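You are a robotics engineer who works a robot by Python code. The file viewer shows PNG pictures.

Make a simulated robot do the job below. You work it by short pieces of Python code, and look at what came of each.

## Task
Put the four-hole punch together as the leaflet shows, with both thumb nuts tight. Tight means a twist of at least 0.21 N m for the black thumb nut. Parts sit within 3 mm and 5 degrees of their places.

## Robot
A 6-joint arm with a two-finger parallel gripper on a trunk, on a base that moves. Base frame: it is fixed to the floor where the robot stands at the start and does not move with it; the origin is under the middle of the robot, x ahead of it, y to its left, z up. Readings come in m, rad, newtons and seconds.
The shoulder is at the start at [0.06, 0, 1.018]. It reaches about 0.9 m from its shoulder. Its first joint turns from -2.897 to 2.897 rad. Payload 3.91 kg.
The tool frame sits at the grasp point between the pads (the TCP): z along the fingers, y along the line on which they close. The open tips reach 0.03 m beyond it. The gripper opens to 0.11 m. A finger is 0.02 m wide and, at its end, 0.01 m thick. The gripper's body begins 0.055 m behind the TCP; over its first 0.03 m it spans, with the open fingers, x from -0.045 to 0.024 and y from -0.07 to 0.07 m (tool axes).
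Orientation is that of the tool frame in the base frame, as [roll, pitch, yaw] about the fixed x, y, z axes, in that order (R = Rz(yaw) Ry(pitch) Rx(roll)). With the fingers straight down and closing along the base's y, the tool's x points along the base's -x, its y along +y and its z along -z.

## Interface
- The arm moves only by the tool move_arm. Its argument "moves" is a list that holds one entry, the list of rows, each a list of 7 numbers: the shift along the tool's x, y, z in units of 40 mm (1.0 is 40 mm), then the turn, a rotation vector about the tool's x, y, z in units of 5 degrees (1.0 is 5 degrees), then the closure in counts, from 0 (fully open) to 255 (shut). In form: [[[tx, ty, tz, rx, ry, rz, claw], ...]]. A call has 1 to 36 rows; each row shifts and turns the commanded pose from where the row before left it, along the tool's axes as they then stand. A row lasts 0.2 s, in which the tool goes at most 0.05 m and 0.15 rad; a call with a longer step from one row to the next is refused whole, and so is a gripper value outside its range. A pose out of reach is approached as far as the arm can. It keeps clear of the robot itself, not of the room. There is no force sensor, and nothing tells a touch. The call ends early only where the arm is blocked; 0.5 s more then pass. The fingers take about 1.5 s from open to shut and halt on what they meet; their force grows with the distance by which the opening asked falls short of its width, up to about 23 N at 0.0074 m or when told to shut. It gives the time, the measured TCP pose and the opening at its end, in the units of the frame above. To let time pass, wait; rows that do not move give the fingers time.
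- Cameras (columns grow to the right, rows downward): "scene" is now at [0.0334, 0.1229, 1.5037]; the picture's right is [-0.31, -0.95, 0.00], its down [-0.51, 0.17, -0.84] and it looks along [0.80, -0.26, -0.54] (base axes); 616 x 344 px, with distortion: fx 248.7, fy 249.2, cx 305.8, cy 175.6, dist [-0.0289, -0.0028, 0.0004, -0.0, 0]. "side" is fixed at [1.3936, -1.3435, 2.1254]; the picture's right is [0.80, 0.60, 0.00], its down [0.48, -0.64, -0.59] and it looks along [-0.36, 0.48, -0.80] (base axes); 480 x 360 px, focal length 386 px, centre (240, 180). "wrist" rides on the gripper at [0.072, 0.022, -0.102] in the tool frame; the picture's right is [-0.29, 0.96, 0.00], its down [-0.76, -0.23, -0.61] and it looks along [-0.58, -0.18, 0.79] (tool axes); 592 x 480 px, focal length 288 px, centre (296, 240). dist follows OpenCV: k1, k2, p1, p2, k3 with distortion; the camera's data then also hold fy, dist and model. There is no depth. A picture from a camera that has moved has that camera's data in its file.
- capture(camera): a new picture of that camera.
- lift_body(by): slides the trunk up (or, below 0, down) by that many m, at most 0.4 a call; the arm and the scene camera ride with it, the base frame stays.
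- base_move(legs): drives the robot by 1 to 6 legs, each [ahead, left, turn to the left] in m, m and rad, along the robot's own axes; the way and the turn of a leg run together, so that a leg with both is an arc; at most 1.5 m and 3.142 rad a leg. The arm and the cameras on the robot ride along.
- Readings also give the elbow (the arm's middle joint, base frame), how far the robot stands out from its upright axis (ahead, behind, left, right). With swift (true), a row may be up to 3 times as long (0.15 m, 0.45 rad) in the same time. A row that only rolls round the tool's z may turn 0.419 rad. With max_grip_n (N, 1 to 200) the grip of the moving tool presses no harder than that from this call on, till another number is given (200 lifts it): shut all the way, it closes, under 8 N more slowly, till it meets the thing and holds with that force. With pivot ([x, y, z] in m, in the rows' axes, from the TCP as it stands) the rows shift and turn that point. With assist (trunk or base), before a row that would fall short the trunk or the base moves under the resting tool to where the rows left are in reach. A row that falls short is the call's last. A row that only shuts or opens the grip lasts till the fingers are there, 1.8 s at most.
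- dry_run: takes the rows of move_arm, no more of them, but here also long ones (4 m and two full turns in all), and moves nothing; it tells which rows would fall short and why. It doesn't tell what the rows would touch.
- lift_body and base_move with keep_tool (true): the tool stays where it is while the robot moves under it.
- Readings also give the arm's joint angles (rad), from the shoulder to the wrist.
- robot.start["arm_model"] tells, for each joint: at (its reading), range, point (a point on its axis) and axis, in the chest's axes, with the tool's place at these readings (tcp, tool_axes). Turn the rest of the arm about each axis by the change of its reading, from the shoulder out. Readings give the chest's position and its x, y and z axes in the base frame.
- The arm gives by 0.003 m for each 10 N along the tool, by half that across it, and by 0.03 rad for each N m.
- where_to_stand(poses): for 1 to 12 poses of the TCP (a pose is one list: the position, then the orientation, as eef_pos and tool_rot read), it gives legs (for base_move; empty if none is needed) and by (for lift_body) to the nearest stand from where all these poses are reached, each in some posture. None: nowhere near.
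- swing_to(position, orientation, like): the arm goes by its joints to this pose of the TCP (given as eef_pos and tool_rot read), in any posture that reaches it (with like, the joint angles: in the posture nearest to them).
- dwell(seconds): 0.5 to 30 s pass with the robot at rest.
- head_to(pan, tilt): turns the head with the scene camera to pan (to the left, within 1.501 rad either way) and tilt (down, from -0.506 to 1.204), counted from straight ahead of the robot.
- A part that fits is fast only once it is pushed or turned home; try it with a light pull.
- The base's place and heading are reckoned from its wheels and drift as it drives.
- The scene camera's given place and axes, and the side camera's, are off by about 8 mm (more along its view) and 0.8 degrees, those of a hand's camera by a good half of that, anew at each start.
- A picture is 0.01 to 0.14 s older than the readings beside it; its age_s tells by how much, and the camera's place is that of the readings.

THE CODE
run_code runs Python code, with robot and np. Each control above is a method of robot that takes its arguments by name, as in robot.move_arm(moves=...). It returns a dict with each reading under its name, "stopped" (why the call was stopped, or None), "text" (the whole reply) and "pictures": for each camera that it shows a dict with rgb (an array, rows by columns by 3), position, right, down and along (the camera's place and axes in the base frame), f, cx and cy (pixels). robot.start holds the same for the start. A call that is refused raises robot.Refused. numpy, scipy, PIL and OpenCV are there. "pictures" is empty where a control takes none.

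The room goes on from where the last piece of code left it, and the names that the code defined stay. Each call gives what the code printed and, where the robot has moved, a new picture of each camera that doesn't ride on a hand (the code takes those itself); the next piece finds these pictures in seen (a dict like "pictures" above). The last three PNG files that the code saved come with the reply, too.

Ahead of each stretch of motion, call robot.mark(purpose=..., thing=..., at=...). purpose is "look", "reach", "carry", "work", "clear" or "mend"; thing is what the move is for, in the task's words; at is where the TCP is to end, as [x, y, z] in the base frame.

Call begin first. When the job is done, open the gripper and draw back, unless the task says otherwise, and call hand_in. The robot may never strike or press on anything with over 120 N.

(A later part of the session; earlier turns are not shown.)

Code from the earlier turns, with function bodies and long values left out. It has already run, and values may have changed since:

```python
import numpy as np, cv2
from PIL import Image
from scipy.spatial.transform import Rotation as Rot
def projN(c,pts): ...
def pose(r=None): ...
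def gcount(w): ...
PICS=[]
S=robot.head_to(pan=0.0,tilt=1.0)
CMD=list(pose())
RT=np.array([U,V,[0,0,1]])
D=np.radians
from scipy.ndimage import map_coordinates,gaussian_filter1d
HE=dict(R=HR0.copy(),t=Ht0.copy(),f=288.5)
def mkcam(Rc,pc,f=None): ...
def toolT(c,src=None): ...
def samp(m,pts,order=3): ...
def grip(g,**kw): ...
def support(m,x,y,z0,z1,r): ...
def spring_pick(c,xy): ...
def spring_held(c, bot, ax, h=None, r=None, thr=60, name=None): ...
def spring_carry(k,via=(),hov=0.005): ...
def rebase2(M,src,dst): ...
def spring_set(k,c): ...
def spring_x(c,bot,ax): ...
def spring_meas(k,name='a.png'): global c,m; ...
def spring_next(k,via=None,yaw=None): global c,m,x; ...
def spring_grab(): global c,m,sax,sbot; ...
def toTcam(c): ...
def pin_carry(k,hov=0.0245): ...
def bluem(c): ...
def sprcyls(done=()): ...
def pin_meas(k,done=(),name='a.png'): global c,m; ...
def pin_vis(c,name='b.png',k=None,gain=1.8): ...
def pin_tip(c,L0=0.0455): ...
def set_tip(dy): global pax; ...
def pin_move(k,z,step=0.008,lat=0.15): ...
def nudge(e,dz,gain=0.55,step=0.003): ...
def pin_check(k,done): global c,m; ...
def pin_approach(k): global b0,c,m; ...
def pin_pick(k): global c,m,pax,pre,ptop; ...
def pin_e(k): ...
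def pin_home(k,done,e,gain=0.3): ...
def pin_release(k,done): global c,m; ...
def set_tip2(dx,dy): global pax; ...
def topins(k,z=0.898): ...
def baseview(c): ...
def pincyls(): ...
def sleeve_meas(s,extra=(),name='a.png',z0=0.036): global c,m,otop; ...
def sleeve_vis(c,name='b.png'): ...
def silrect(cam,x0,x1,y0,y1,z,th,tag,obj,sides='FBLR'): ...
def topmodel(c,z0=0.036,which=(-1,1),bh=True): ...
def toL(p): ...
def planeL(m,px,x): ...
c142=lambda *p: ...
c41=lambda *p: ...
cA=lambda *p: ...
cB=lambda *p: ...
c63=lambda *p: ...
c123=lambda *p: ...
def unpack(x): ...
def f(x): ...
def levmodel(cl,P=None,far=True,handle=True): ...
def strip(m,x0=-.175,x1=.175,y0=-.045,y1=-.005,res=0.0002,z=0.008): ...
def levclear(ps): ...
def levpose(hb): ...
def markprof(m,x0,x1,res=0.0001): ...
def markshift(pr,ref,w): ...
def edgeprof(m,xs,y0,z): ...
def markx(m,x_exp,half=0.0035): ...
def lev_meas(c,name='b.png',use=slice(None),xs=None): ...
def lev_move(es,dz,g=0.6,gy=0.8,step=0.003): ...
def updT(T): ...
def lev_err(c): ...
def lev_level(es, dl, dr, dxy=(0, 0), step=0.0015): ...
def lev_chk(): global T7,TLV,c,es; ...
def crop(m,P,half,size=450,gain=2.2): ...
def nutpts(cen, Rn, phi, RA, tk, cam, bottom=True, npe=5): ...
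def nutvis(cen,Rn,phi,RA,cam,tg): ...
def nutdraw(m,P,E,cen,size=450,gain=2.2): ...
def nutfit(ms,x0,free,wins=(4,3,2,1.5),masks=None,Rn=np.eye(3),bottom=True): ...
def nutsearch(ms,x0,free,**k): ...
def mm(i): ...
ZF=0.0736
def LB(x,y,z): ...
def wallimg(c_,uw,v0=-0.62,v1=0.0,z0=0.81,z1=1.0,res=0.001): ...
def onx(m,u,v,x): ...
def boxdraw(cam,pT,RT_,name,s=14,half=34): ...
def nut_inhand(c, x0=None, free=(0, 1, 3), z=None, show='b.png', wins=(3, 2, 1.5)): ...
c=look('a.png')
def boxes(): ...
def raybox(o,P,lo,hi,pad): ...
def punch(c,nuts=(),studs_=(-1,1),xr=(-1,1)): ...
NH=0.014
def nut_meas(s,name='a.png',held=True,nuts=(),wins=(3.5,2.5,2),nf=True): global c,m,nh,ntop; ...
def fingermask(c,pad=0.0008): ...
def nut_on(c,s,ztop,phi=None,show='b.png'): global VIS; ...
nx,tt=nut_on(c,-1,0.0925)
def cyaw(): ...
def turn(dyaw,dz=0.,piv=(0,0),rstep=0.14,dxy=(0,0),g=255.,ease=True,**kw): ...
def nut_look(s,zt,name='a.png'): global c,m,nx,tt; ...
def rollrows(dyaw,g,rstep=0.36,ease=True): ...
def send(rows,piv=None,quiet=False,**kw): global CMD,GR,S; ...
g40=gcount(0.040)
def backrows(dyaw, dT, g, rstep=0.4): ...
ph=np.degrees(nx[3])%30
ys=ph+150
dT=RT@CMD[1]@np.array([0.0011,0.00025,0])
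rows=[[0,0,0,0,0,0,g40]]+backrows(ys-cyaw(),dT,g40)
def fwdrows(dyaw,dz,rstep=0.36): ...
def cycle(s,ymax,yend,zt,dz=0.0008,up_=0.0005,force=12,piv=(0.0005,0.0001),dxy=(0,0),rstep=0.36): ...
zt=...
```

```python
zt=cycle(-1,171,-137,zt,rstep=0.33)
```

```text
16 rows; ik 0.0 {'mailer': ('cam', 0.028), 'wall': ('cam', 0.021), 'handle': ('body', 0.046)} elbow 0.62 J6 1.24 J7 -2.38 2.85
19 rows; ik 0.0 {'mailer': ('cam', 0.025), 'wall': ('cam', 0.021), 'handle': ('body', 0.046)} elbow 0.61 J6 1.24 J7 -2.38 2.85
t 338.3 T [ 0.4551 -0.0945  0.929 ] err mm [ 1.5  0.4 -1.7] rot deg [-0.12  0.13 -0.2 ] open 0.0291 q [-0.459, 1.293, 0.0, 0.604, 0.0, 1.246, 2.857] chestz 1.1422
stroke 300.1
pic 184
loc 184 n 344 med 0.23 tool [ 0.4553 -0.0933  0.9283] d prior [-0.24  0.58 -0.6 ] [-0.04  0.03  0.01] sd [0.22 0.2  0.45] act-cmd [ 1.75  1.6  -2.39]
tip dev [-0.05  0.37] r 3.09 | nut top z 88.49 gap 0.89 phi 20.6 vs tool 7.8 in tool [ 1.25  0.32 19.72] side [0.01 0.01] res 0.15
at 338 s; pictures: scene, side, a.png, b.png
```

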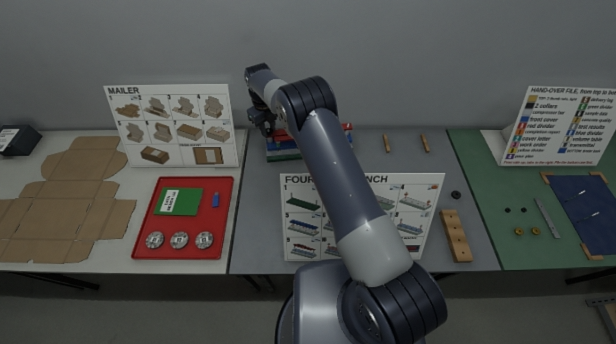

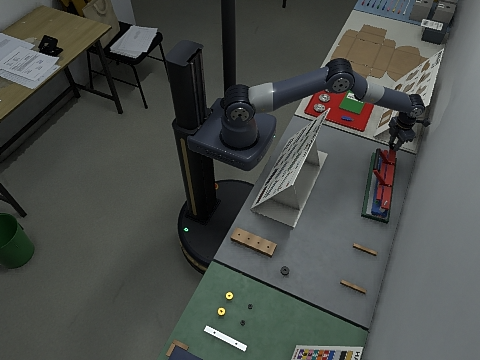

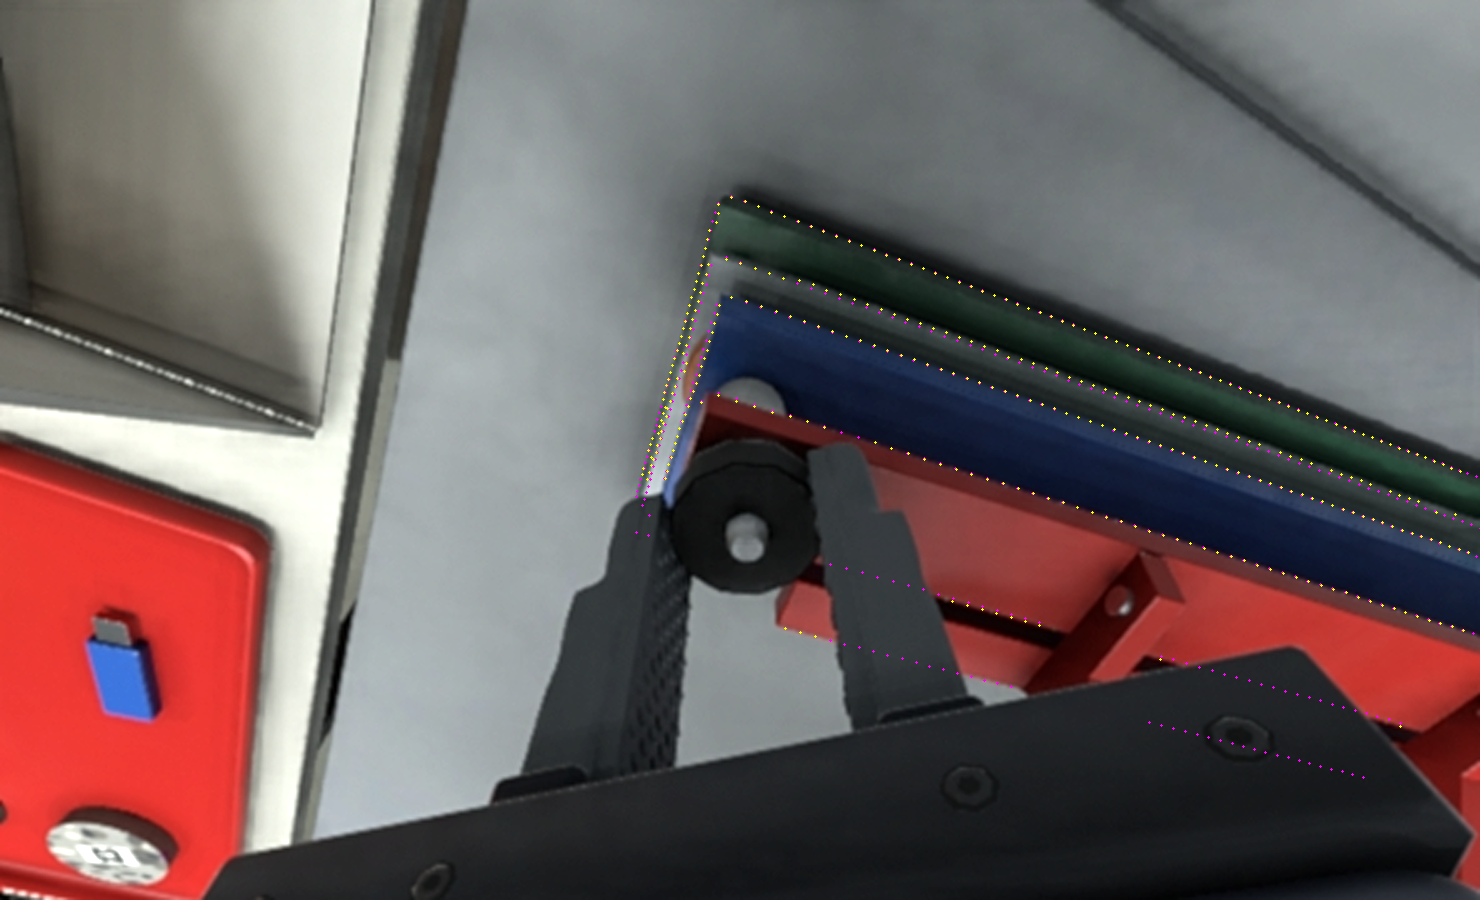

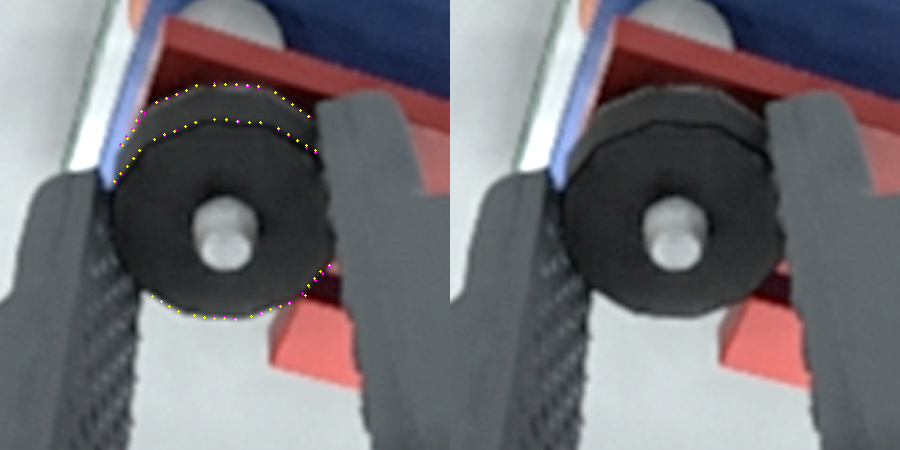

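```python
def lag():
    p,R=pose();return np.degrees(Rot.from_matrix(R@CMD[1].T).as_rotvec())[2]
def rel():
    p,R=toolT(c);return (np.degrees(nx[3])-np.degrees(np.arctan2(-R[1,0],-R[0,0]))+15)%30-15
PIV=(0.0007,0.0001)
ph=np.degrees(nx[3])%30;ys=ph+150-3
send([[0,0,0,0,0,0,g40]]+backrows(ys-cyaw(),[0,0,0.0003],g40),piv=PIV,quiet=True)
send([[0,0,0,0,0,0,255.]]+fwdrows(-110,0.0003,0.25),piv=PIV,max_grip_n=12)
zt=nut_look(-1,zt-0.0004);print('lag',lag(),'rel',rel(),'yaw',cyaw())
```

```text
16 rows; ik 0.0 {'mailer': ('cam', 0.028), 'wall': ('cam', 0.021), 'handle': ('body', 0.047)} elbow 0.61 J6 1.24 J7 -2.46 2.85
10 rows; ik 0.0 {'wall': ('cam', 0.024), 'handle': ('body', 0.046)} elbow 0.61 J6 1.24 J7 -2.46 -0.54
t 345.8 T [ 0.4555 -0.0921  0.9292] err mm [ 0.9  1.9 -1.5] rot deg [-0.28  0.07 -0.21] open 0.0307 q [-0.461, 1.3, 0.0, 0.59, -0.003, 1.255, -0.538] chestz 1.1422
pic 185
loc 185 n 149 med 0.22 tool [ 0.4568 -0.092   0.9288] d prior [ 0.15  0.65 -0.36] [-0.09  0.   -0.  ] sd [0.15 0.18 0.27] act-cmd [ 2.2   1.94 -1.95]
tip dev [-0.14  0.2 ] r 3.11 | nut top z 88.49 gap 0.89 phi 29.5 vs tool 2.1 in tool [ 0.74  0.19 20.19] side [-0.24 -0.26] res 0.29
lag -0.20740397408468933 rel 2.1262158084300147 yaw 57.594521145804926
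at 346 s; pictures: scene, side, a.png, b.png
```

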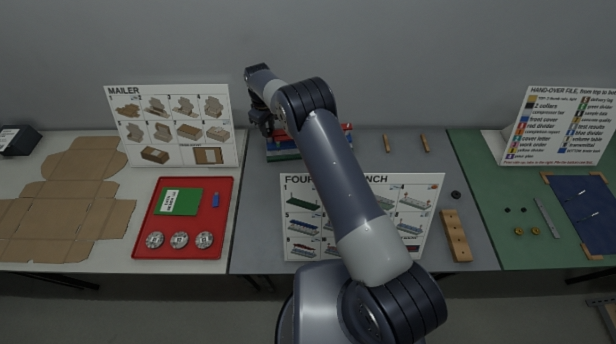

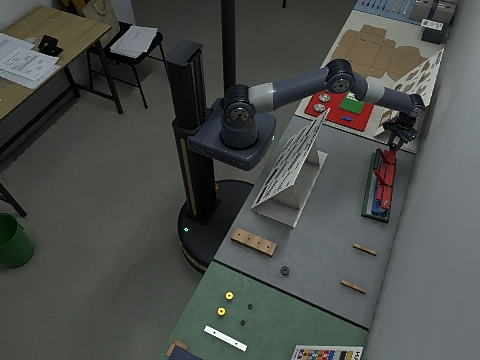

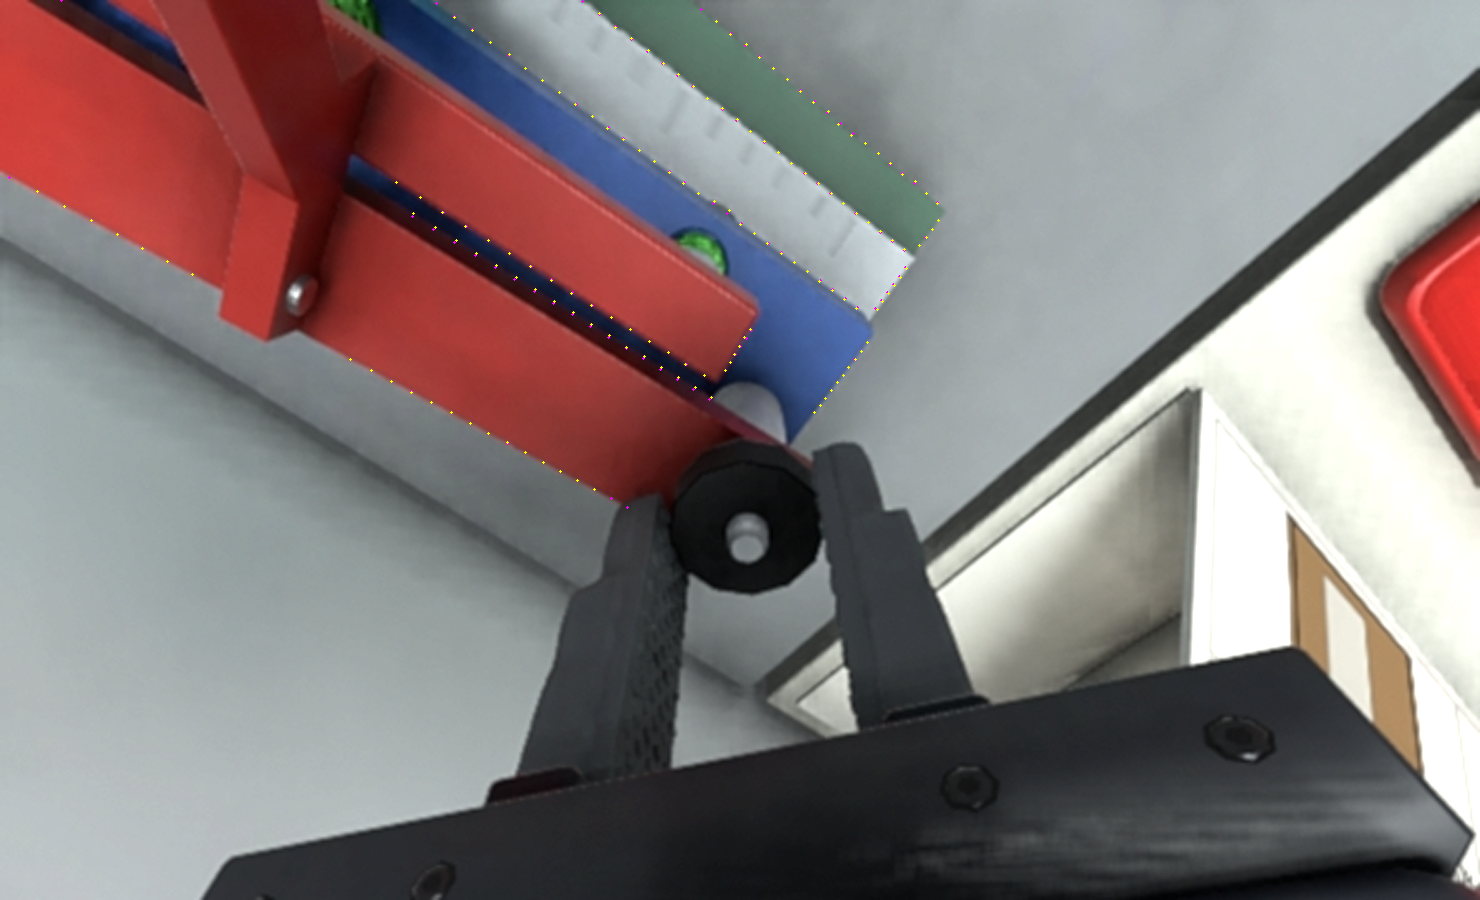

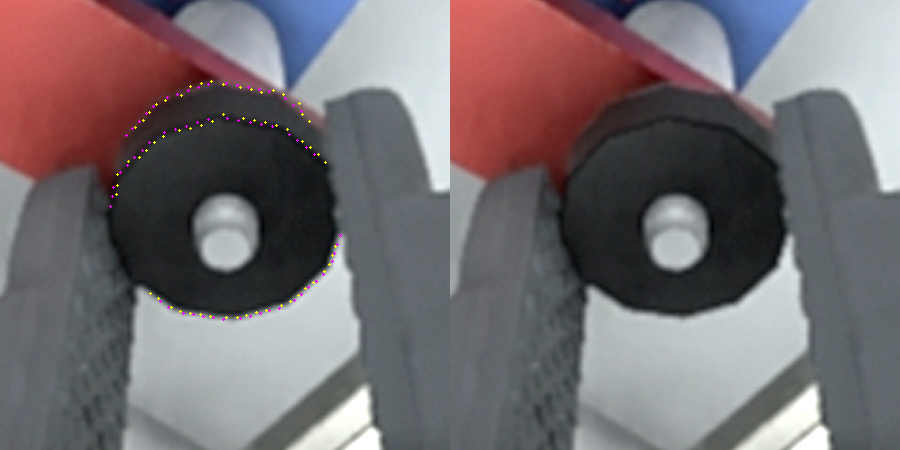

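```python
r0=rel()
while cyaw()>-136:
    d=max(-48,-137-cyaw())
    send(rollrows(d,255,0.21,ease=False),piv=PIV)
    zt=nut_look(-1,zt-0.0002);print('>> lag %.2f rel %.1f yaw %.1f open %.4f'%(lag(),rel(),cyaw(),S['opening']))
    if lag()>0.3 or abs(rel()-r0)>2.5:break
```

```text
4 rows; ik 0.0 {'handle': ('body', 0.049)} elbow 0.61 J6 1.24 J7 -0.33 0.3
t 347.0 T [ 0.4558 -0.0924  0.9291] err mm [ 1.   2.1 -1.6] rot deg [-0.26  0.27  0.01] open 0.0305 q [-0.461, 1.302, 0.0, 0.586, -0.002, 1.258, 0.295] chestz 1.1422
pic 186
loc 186 n 306 med 0.25 tool [ 0.4572 -0.0925  0.9284] d prior [ 0.31  0.46 -0.72] [-0.04  0.1   0.14] sd [0.19 0.13 0.29] act-cmd [ 2.32  1.95 -2.31]
tip dev [-0.25  0.1 ] r 3.12 | nut top z 88.47 gap 0.87 phi 15.6 vs tool 5.9 in tool [ 0.93  0.21 19.85] side [ 0.08 -0.  ] res 0.23
>> lag 0.01 rel 5.9 yaw 9.6 open 0.0305
at 347 s; pictures: scene, side, a.png, b.png
```

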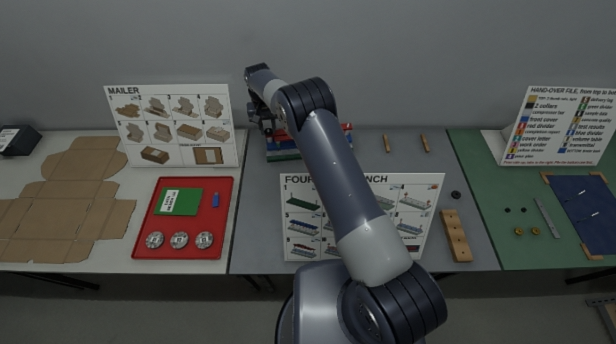

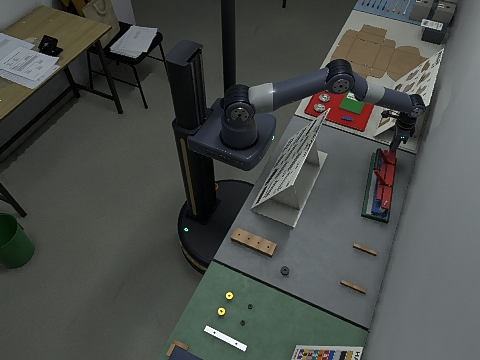

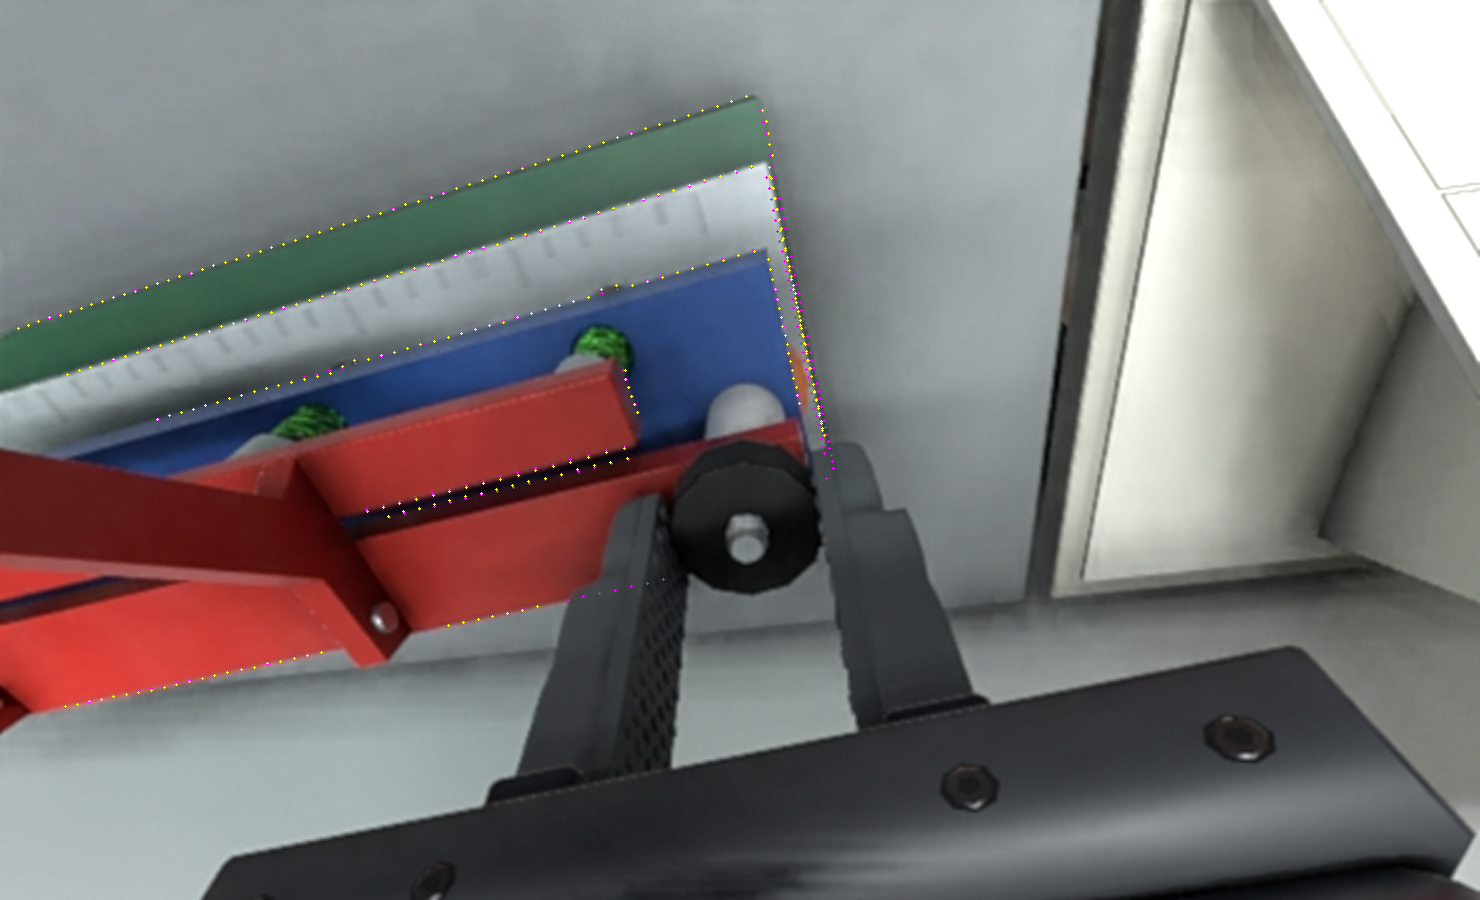

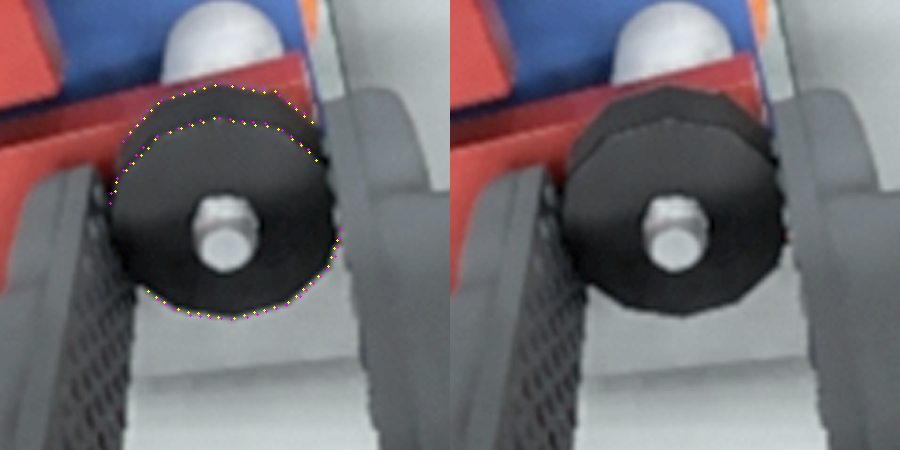

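```python
def step_turn(s,d,rstep=0.12,**kw):
    global zt
    ph0=np.degrees(nx[3]);send(rollrows(d,255,rstep,ease=False),piv=PIV,quiet=True,**kw)
    zt=nut_look(s,zt);slip=(np.degrees(nx[3])-ph0-d+7)%30-7
    print('>> turned %.0f slip %.1f lag %.2f rel %.1f yaw %.1f open %.4f J7 %.3f'%(d,slip,lag(),rel(),cyaw(),S['opening'],S['joint angles'][6]));return slip
for k in range(3):
    sl=step_turn(-1,-20)
    if lag()>0.35 or sl>3:break
```

```text
3 rows; ik 0.0 {'handle': ('body', 0.046)} elbow 0.61 J6 1.24 J7 0.41 0.64
pic 187
loc 187 n 359 med 0.18 tool [ 0.457  -0.0931  0.9288] d prior [ 0.4   0.21 -0.27] [ 0.09  0.03 -0.05] sd [0.17 0.12 0.32] act-cmd [ 2.11  1.6  -1.97]
tip dev [0.17 0.32] r 3.13 | nut top z 88.27 gap 0.67 phi 20.4 vs tool 0.9 in tool [ 0.62  0.15 20.38] side [ 0.01 -0.02] res 0.1
>> turned -20 slip -5.2 lag 0.07 rel 0.9 yaw -10.4 open 0.0305 J7 0.648
3 rows; ik 0.0 {'handle': ('body', 0.048)} elbow 0.62 J6 1.24 J7 0.76 0.99
pic 188
loc 188 n 284 med 0.26 tool [ 0.4569 -0.0936  0.9283] d prior [ 0.56 -0.14 -0.52] [ 0.09 -0.05  0.14] sd [0.2  0.19 0.34] act-cmd [ 2.22  1.36 -2.46]
tip dev [0.02 0.05] r 3.14 | nut top z 88.21 gap 0.61 phi 26.1 vs tool -3.5 in tool [ 1.01  0.24 19.94] side [-0.12 -0.17] res 0.37
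>> turned -20 slip -4.3 lag -0.11 rel -3.5 yaw -30.4 open 0.0305 J7 0.991
3 rows; ik 0.0 {'handle': ('body', 0.044)} elbow 0.62 J6 1.24 J7 1.11 1.34
pic 189
loc 189 n 234 med 0.24 tool [ 0.4563 -0.0935  0.9284] d prior [ 0.04 -0.08 -0.39] [ 0.05 -0.03  0.05] sd [0.18 0.21 0.39] act-cmd [ 1.74  1.58 -2.34]
tip dev [-0.21 -0.22] r 3.12 | nut top z 88.34 gap 0.74 phi 7.9 vs tool -1.7 in tool [ 1.03  0.19 19.93] side [-0.05 -0.07] res 0.25
>> turned -20 slip 1.8 lag -0.05 rel -1.7 yaw -50.4 open 0.0305 J7 1.344
at 350 s; pictures: scene, side, a.png, b.png
```

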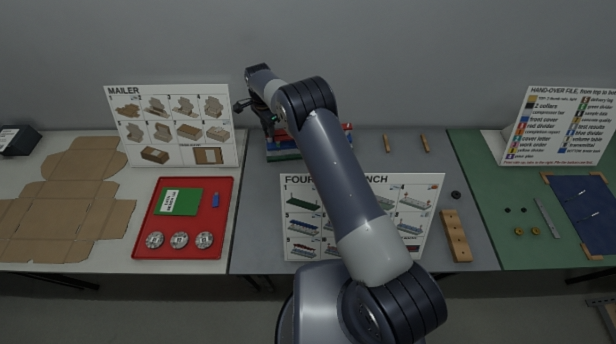

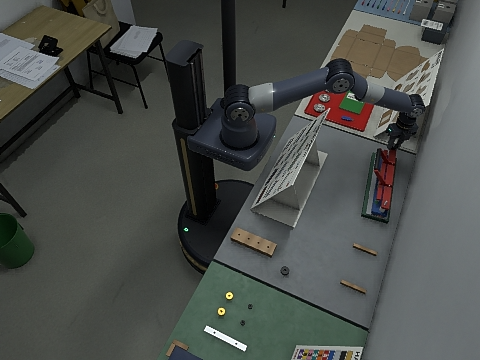

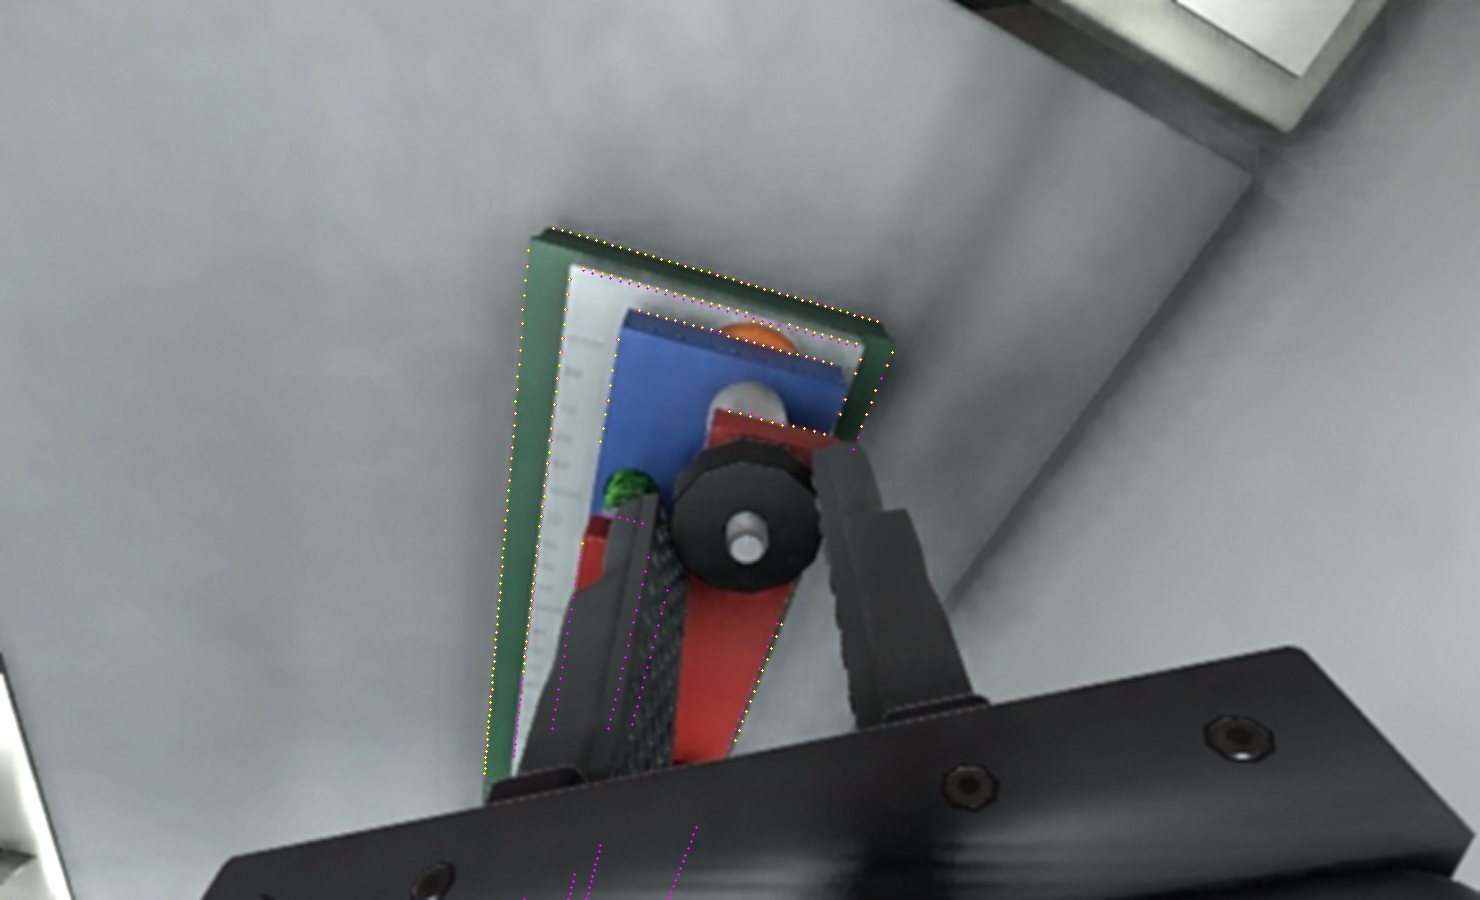

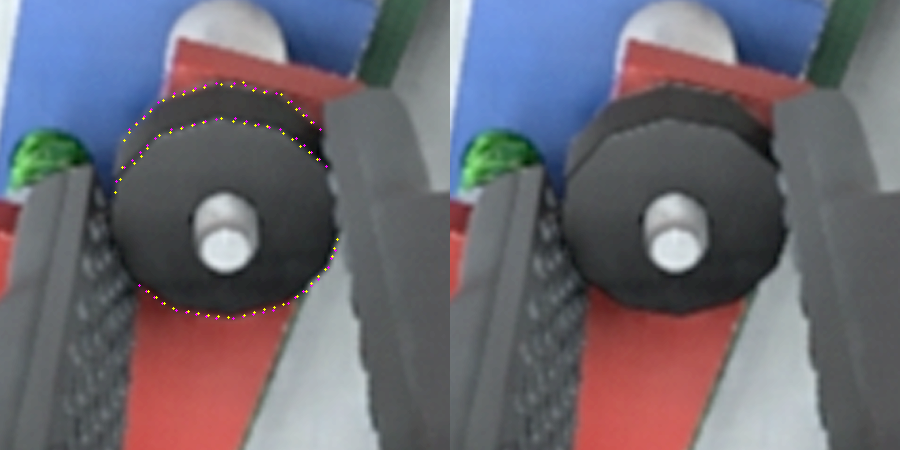

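```python
def nutrect(c_,t,size=360,half=0.021):
    F=np.diag([1.,-1,-1]);m=mkcam(F@HE['R'],F@HE['t']);m['rgb']=c_['rgb'];cen=F@t
    g=np.linspace(-half,half,size);X,Y=np.meshgrid(g,g,indexing='ij');P=cen+np.stack([-X,-Y,0*X],-1)
    u,v=projN(m,P);im=cv2.remap(c_['rgb'],u.astype(np.float32),v.astype(np.float32),cv2.INTER_CUBIC)
    return np.clip(255*(im/255.*2.5)**0.7,0,255).astype(np.uint8)
def nutphase(c_,t):
    F=np.diag([1.,-1,-1]);m=mkcam(F@HE['R'],F@HE['t']);m['rgb']=c_['rgb'];cen=F@t
    a=np.radians(np.r_[np.arange(-55,56,1.5),np.arange(125,236,1.5)]);rr=np.linspace(0.0138,0.0175,75);dirs=np.c_[np.cos(a),np.sin(a),0*a]
    I=samp(m,cen+dirs[:,None,:]*rr[None,:,None]).mean(2);g=np.abs(np.gradient(gaussian_filter1d(I,4,axis=1,mode='nearest'),axis=1))
    far=np.abs(a)>np.pi/2;j=g.argmax(1);re=rr[j]
    out=[]
    for sel in(far,~far):
        best=[]
        for ph in np.arange(-15,15,0.25):
            mod=0.01535/np.cos((a[sel]-D(ph)+np.pi/12)%(np.pi/6)-np.pi/12);A=np.c_[np.ones(sel.sum()),np.cos(a[sel]),np.sin(a[sel])]
            y=re[sel]-mod;k=np.linalg.lstsq(A,y,rcond=None)[0];best.append((np.abs(y-A@k).mean()*1e3,ph))
        out.append(np.round(min(best),2))
    return out
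TS={183:(0.69,0.23,18.83),184:(1.25,.32,19.72),185:(.74,.19,20.19),186:(.93,.21,19.85),187:(.62,.15,20.38),188:(1.01,.24,19.94),189:(1.03,.19,19.93),181:(.75,.34,18.89)}
ims=[]
for i in sorted(TS):
    t=np.array(TS[i])*1e-3;ims.append(nutrect(PICS[i],t,420));print(i,nutphase(PICS[i],t))
Image.fromarray(np.vstack([np.hstack(ims[:4]),np.hstack(ims[4:])])).save('a.png')
```

```text
181 [array([0.04, 0.25]), array([ 0.08, -0.5 ])]
183 [array([0.2, 1.5]), array([ 0.33, -3.75])]
184 [array([0.19, 7.25]), array([ 0.41, 10.5 ])]
185 [array([0.04, 2.5 ]), array([ 0.24, -1.75])]
186 [array([0.04, 2.5 ]), array([0.16, 3.25])]
187 [array([0.16, 1.5 ]), array([0.2, 2.5])]
188 [array([0.13, 1.25]), array([0.26, 4.25])]
189 [array([0.26, 3.  ]), array([0.15, 1.25])]
at 350 s; pictures: a.png
```

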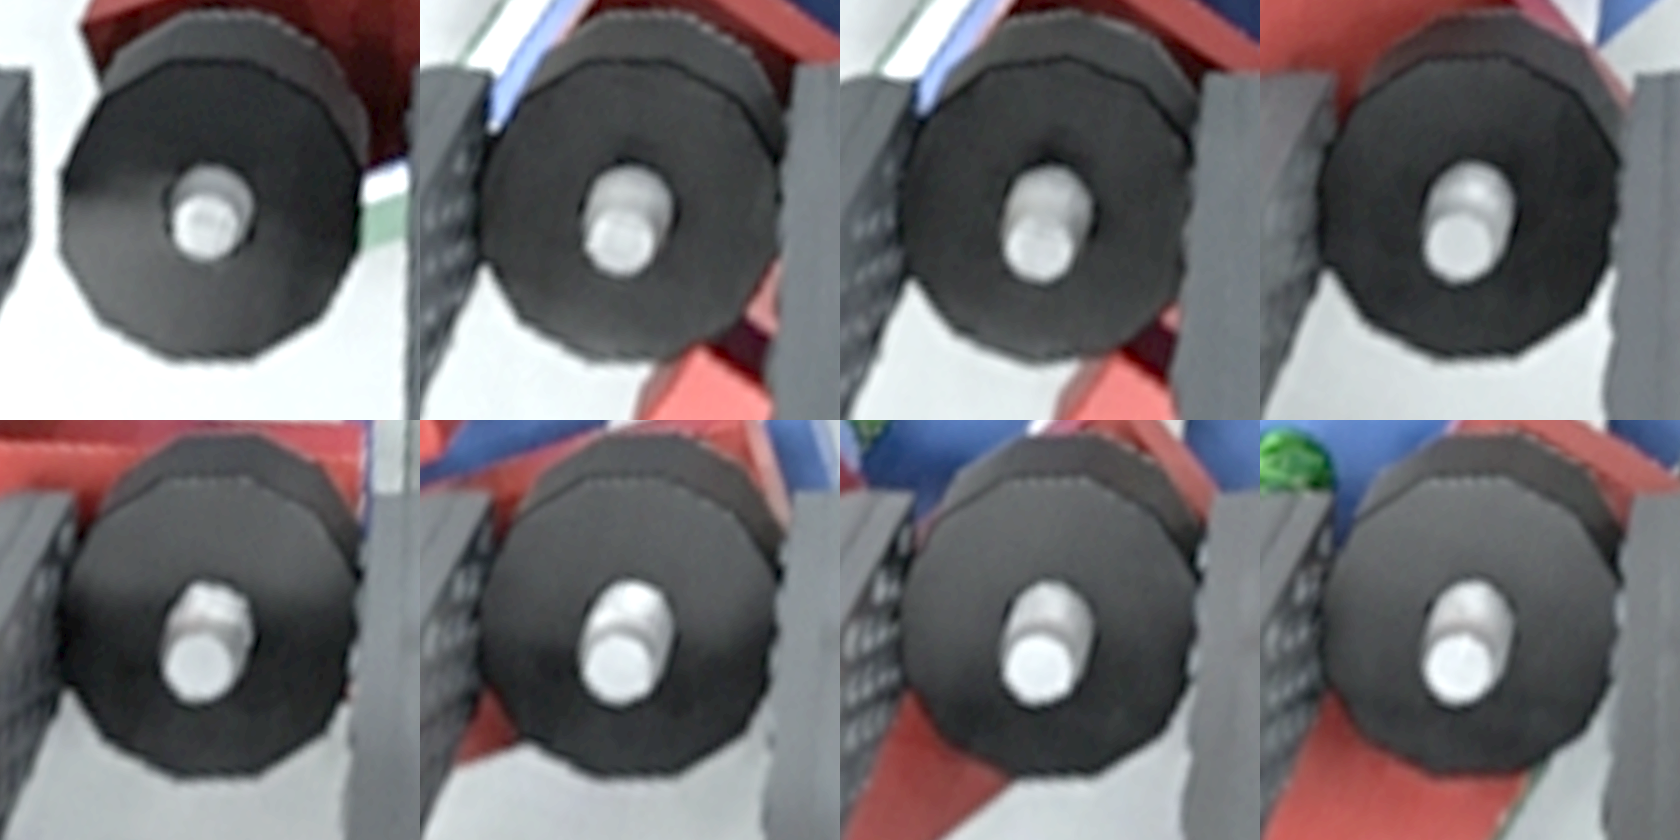

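```python
def step_turn(s,d,rstep=0.16,**kw):
    global zt
    send(rollrows(d,255,rstep,ease=False),piv=PIV,quiet=True,**kw)
    zt=nut_look(s,zt);o=nutphase(c,tt);Image.fromarray(nutrect(c,tt,420)).save('c.png')
    print('>> turned %.0f lag %.2f yaw %.1f open %.4f J7 %.3f'%(d,lag(),cyaw(),S['opening'],S['joint angles'][6]),o);return o[0][1]
op0=S['opening']
for k in range(2):
    f_=step_turn(-1,-43.3)
    if lag()>0.35 or abs(S['opening']-op0)>0.0003:break
```

```text
5 rows; ik 0.0 {'mailer': ('cam', 0.024), 'handle': ('body', 0.046)} elbow 0.62 J6 1.24 J7 1.49 2.1
pic 190
loc 190 n 236 med 0.19 tool [ 0.4557 -0.0937  0.9292] d prior [-0.33  0.09  0.03] [ 0.05 -0.06  0.05] sd [0.15 0.19 0.24] act-cmd [ 1.69  1.46 -1.52]
tip dev [-0.   -0.15] r 3.09 | nut top z 88.40 gap 0.80 phi 7.0 vs tool 10.4 in tool [ 0.97  0.21 20.69] side [-0.26 -0.2 ] res 0.33
>> turned -43 lag 0.22 yaw -93.7 open 0.0312 J7 2.094 [array([0.34, 8.75]), array([0.23, 8.5 ])]
at 352 s; pictures: scene, side, a.png, b.png, c.png
```

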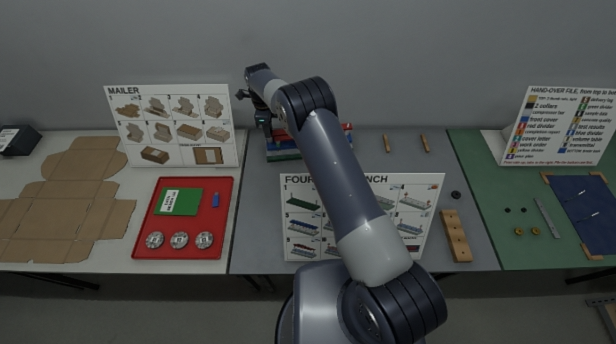

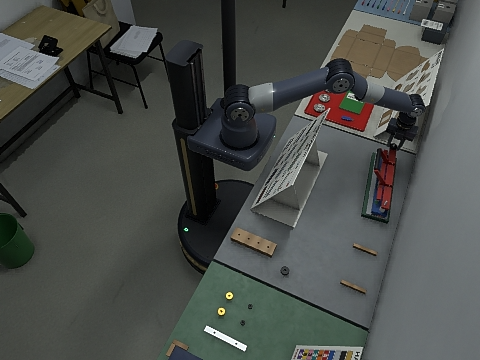

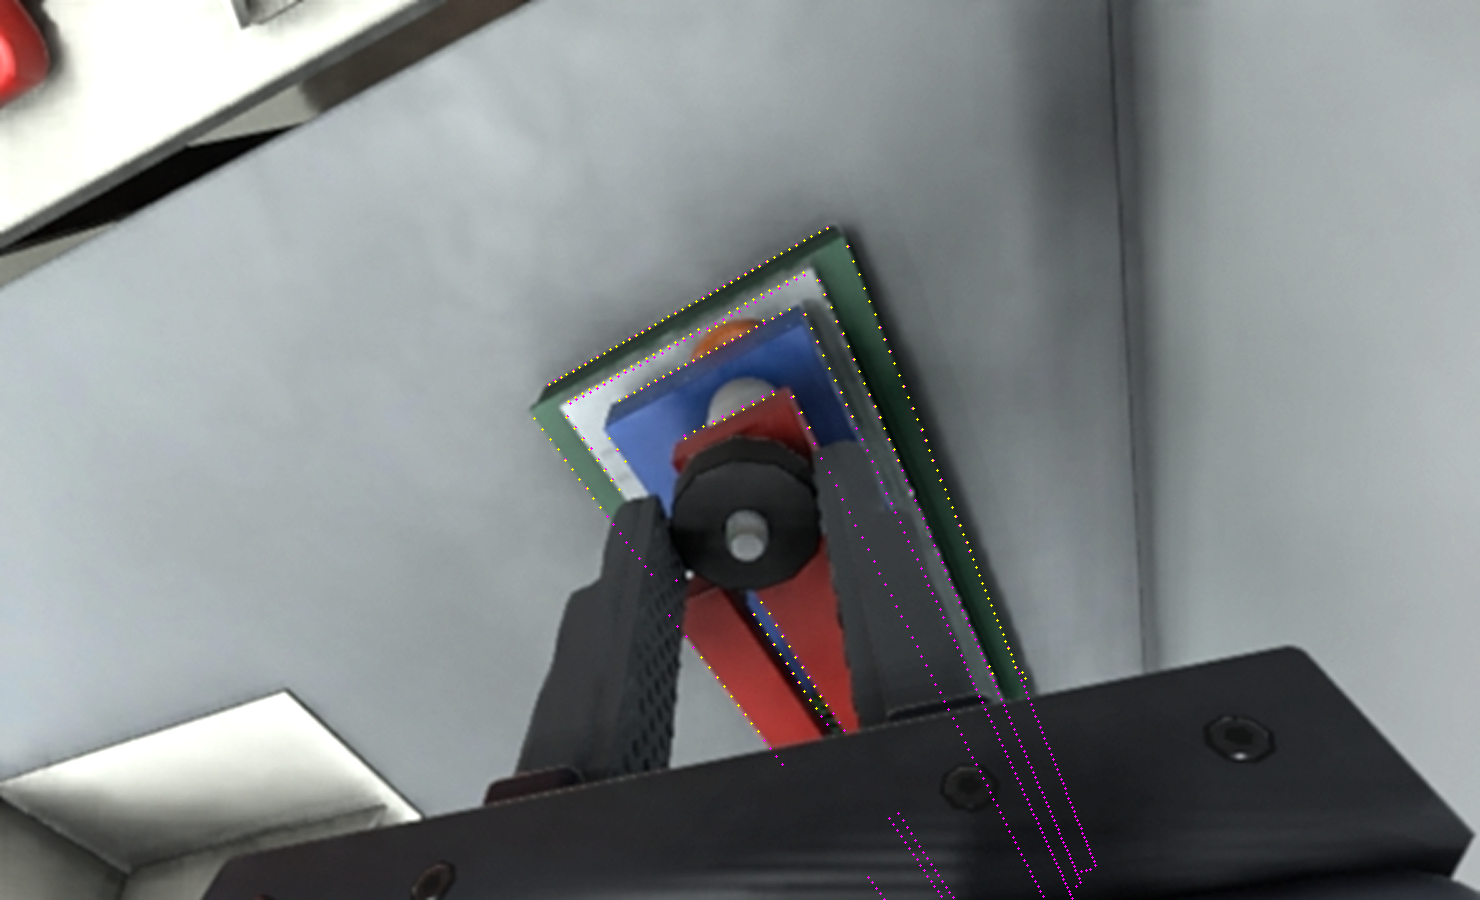

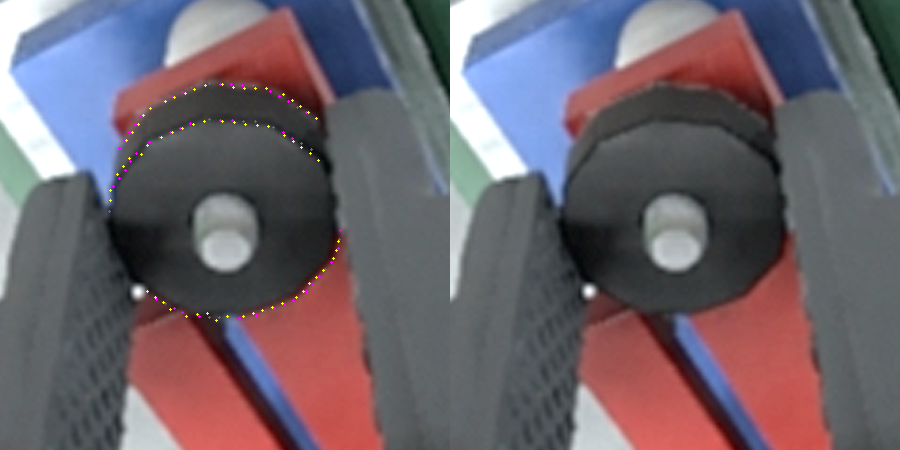

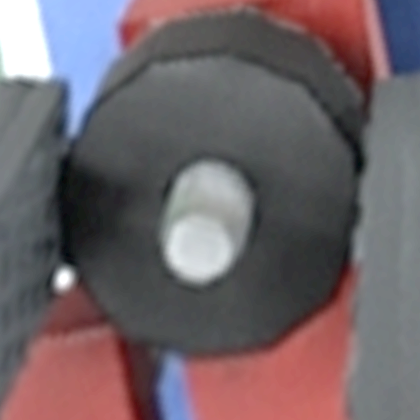

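```python
grip(255,max_grip_n=200);print('lag',lag())
f_=step_turn(-1,-10,rstep=0.06)
print('abs phase',(cyaw()+lag()+f_)%30)
```

```text
t 352.1 T [ 0.4554 -0.0947  0.9291] err mm [ 1.3  0.5 -1.6] rot deg [-0.35  0.05 -0.06] open 0.0305 q [-0.461, 1.293, 0.0, 0.602, -0.005, 1.248, 2.101] chestz 1.1422
lag -0.06464652887679659
3 rows; ik 0.0 {'mailer': ('cam', 0.024)} elbow 0.62 J6 1.24 J7 2.16 2.27
pic 191
loc 191 n 294 med 0.23 tool [ 0.4555 -0.0938  0.9292] d prior [-0.49  0.45 -0.15] [ 0.06 -0.01  0.04] sd [0.17 0.19 0.26] act-cmd [ 1.58  1.32 -1.52]
tip dev [-0.13  0.01] r 3.09 | nut top z 88.42 gap 0.82 phi 0.1 vs tool 13.3 in tool [ 1.26  0.3  20.68] side [-0.48 -0.03] res 0.31
>> turned -10 lag 0.60 yaw -103.7 open 0.0311 J7 2.264 [array([ 0.41, 13.25]), array([ 0.19, 11.  ])]
abs phase 0.14098657661067193
at 353 s; pictures: scene, side, a.png, b.png, c.png
```

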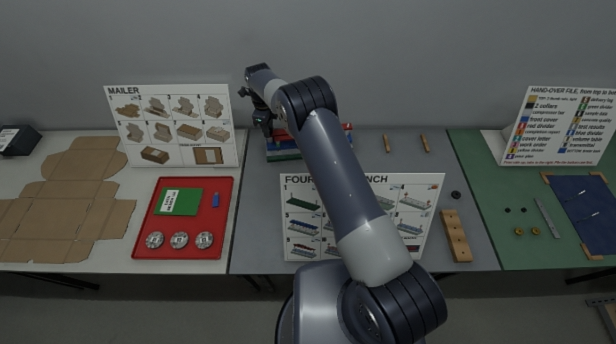

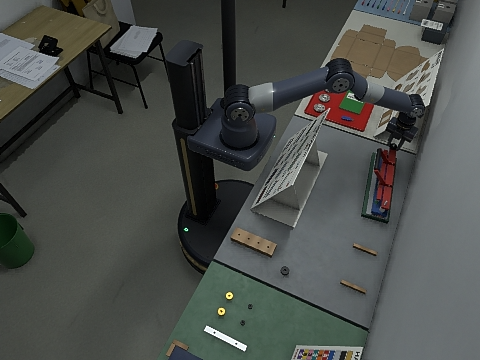

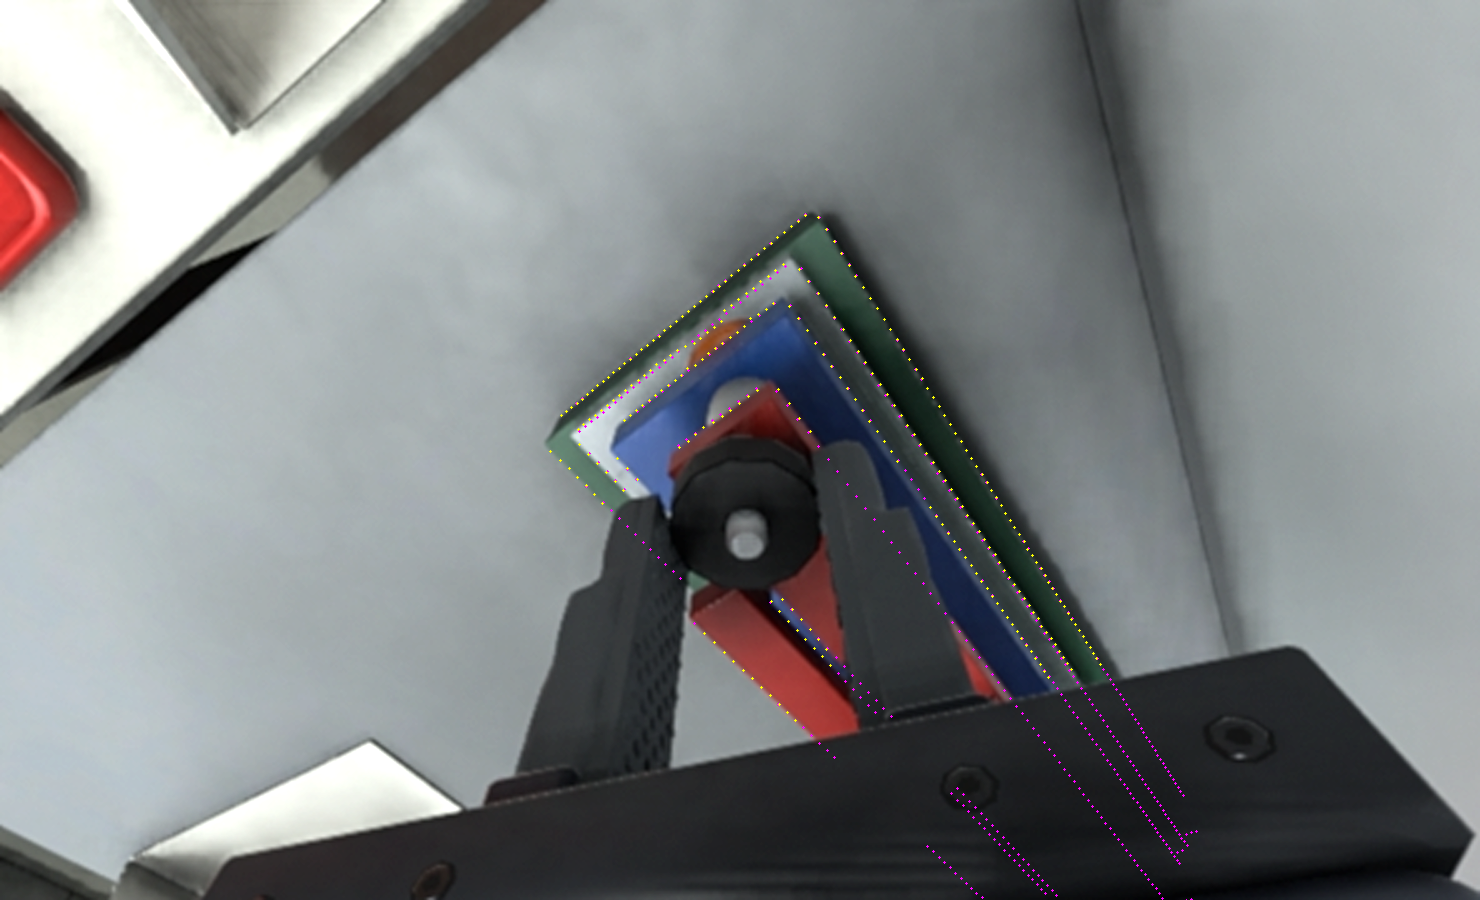

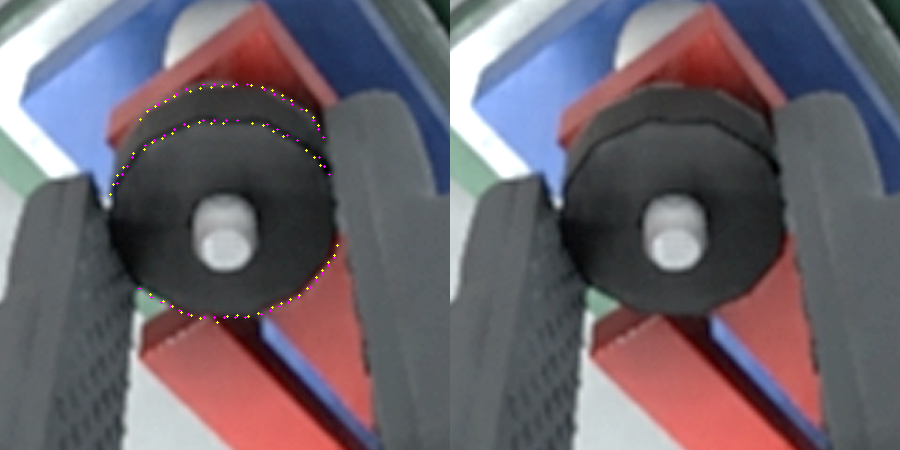

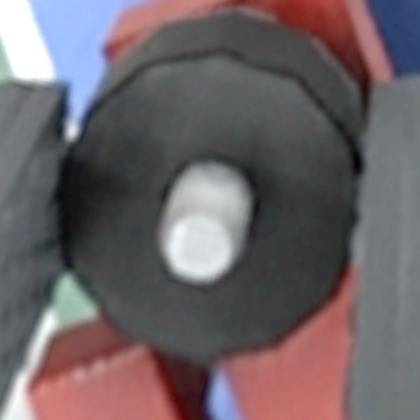

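```python
for k in range(3):
    f_=step_turn(-1,-10,rstep=0.06)
    print('abs phase',(cyaw()+lag()+f_)%30)
    Image.fromarray(nutrect(c,tt,420)).save('t%d.png'%k)
    if lag()>1.0:break
Image.fromarray(np.hstack([np.array(Image.open('t%d.png'%j)) for j in range(k+1)])).save('c.png')
```

```text
3 rows; ik 0.0 {'mailer': ('cam', 0.028), 'wall': ('cam', 0.041)} elbow 0.62 J6 1.24 J7 2.33 2.45
pic 192
loc 192 n 317 med 0.26 tool [ 0.455  -0.0937  0.9297] d prior [-0.3   0.51  0.05] [ 0.07 -0.19  0.  ] sd [0.17 0.19 0.28] act-cmd [ 1.23  1.37 -1.03]
tip dev [-0.1  -0.34] r 3.1 | nut top z 87.50 gap -0.10 phi 28.0 vs tool -8.5 in tool [ 1.18  0.16 22.09] side [ 0.18 -0.26] res 0.39
>> turned -10 lag 0.23 yaw -113.7 open 0.0310 J7 2.445 [array([ 0.26, -9.25]), array([ 0.26, -4.5 ])]
abs phase 27.270457889059088
3 rows; ik 0.0 {'mailer': ('cam', 0.037), 'wall': ('cam', 0.031)} elbow 0.62 J6 1.24 J7 2.51 2.62
pic 193
loc 193 n 387 med 0.19 tool [ 0.4548 -0.0939  0.9303] d prior [-0.85 -0.42  1.14] [ 0.1  -0.24  0.05] sd [0.18 0.12 0.4 ] act-cmd [ 1.07  1.16 -0.46]
tip dev [ 0.38 -0.78] r 3.12 | nut top z 87.04 gap -0.56 phi 28.2 vs tool 2.1 in tool [ 0.78  0.05 23.12] side [ 0.11 -0.08] res 0.33
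>> turned -10 lag -0.26 yaw -123.7 open 0.0301 J7 2.628 [array([0.2 , 0.75]), array([0.33, 0.5 ])]
abs phase 26.78556995089552
3 rows; ik 0.0 {'mailer': ('cam', 0.049), 'wall': ('cam', 0.023)} elbow 0.62 J6 1.24 J7 2.68 2.8
pic 194
loc 194 n 376 med 0.14 tool [ 0.4551 -0.0931  0.9298] d prior [-0.81 -0.01  0.51] [ 0.02 -0.2   0.19] sd [0.24 0.2  0.52] act-cmd [ 1.44  1.86 -0.94]
tip dev [ 0.12 -0.79] r 3.1 | nut top z 87.04 gap -0.56 phi 26.0 vs tool 8.7 in tool [ 0.23  0.03 22.64] side [ 0.1 -0.1] res 0.31
>> turned -10 lag 0.75 yaw -133.7 open 0.0292 J7 2.784 [array([0.19, 5.75]), array([0.47, 3.25])]
abs phase 22.790551588813884
at 356 s; pictures: scene, side, b.png, t2.png, c.png
```

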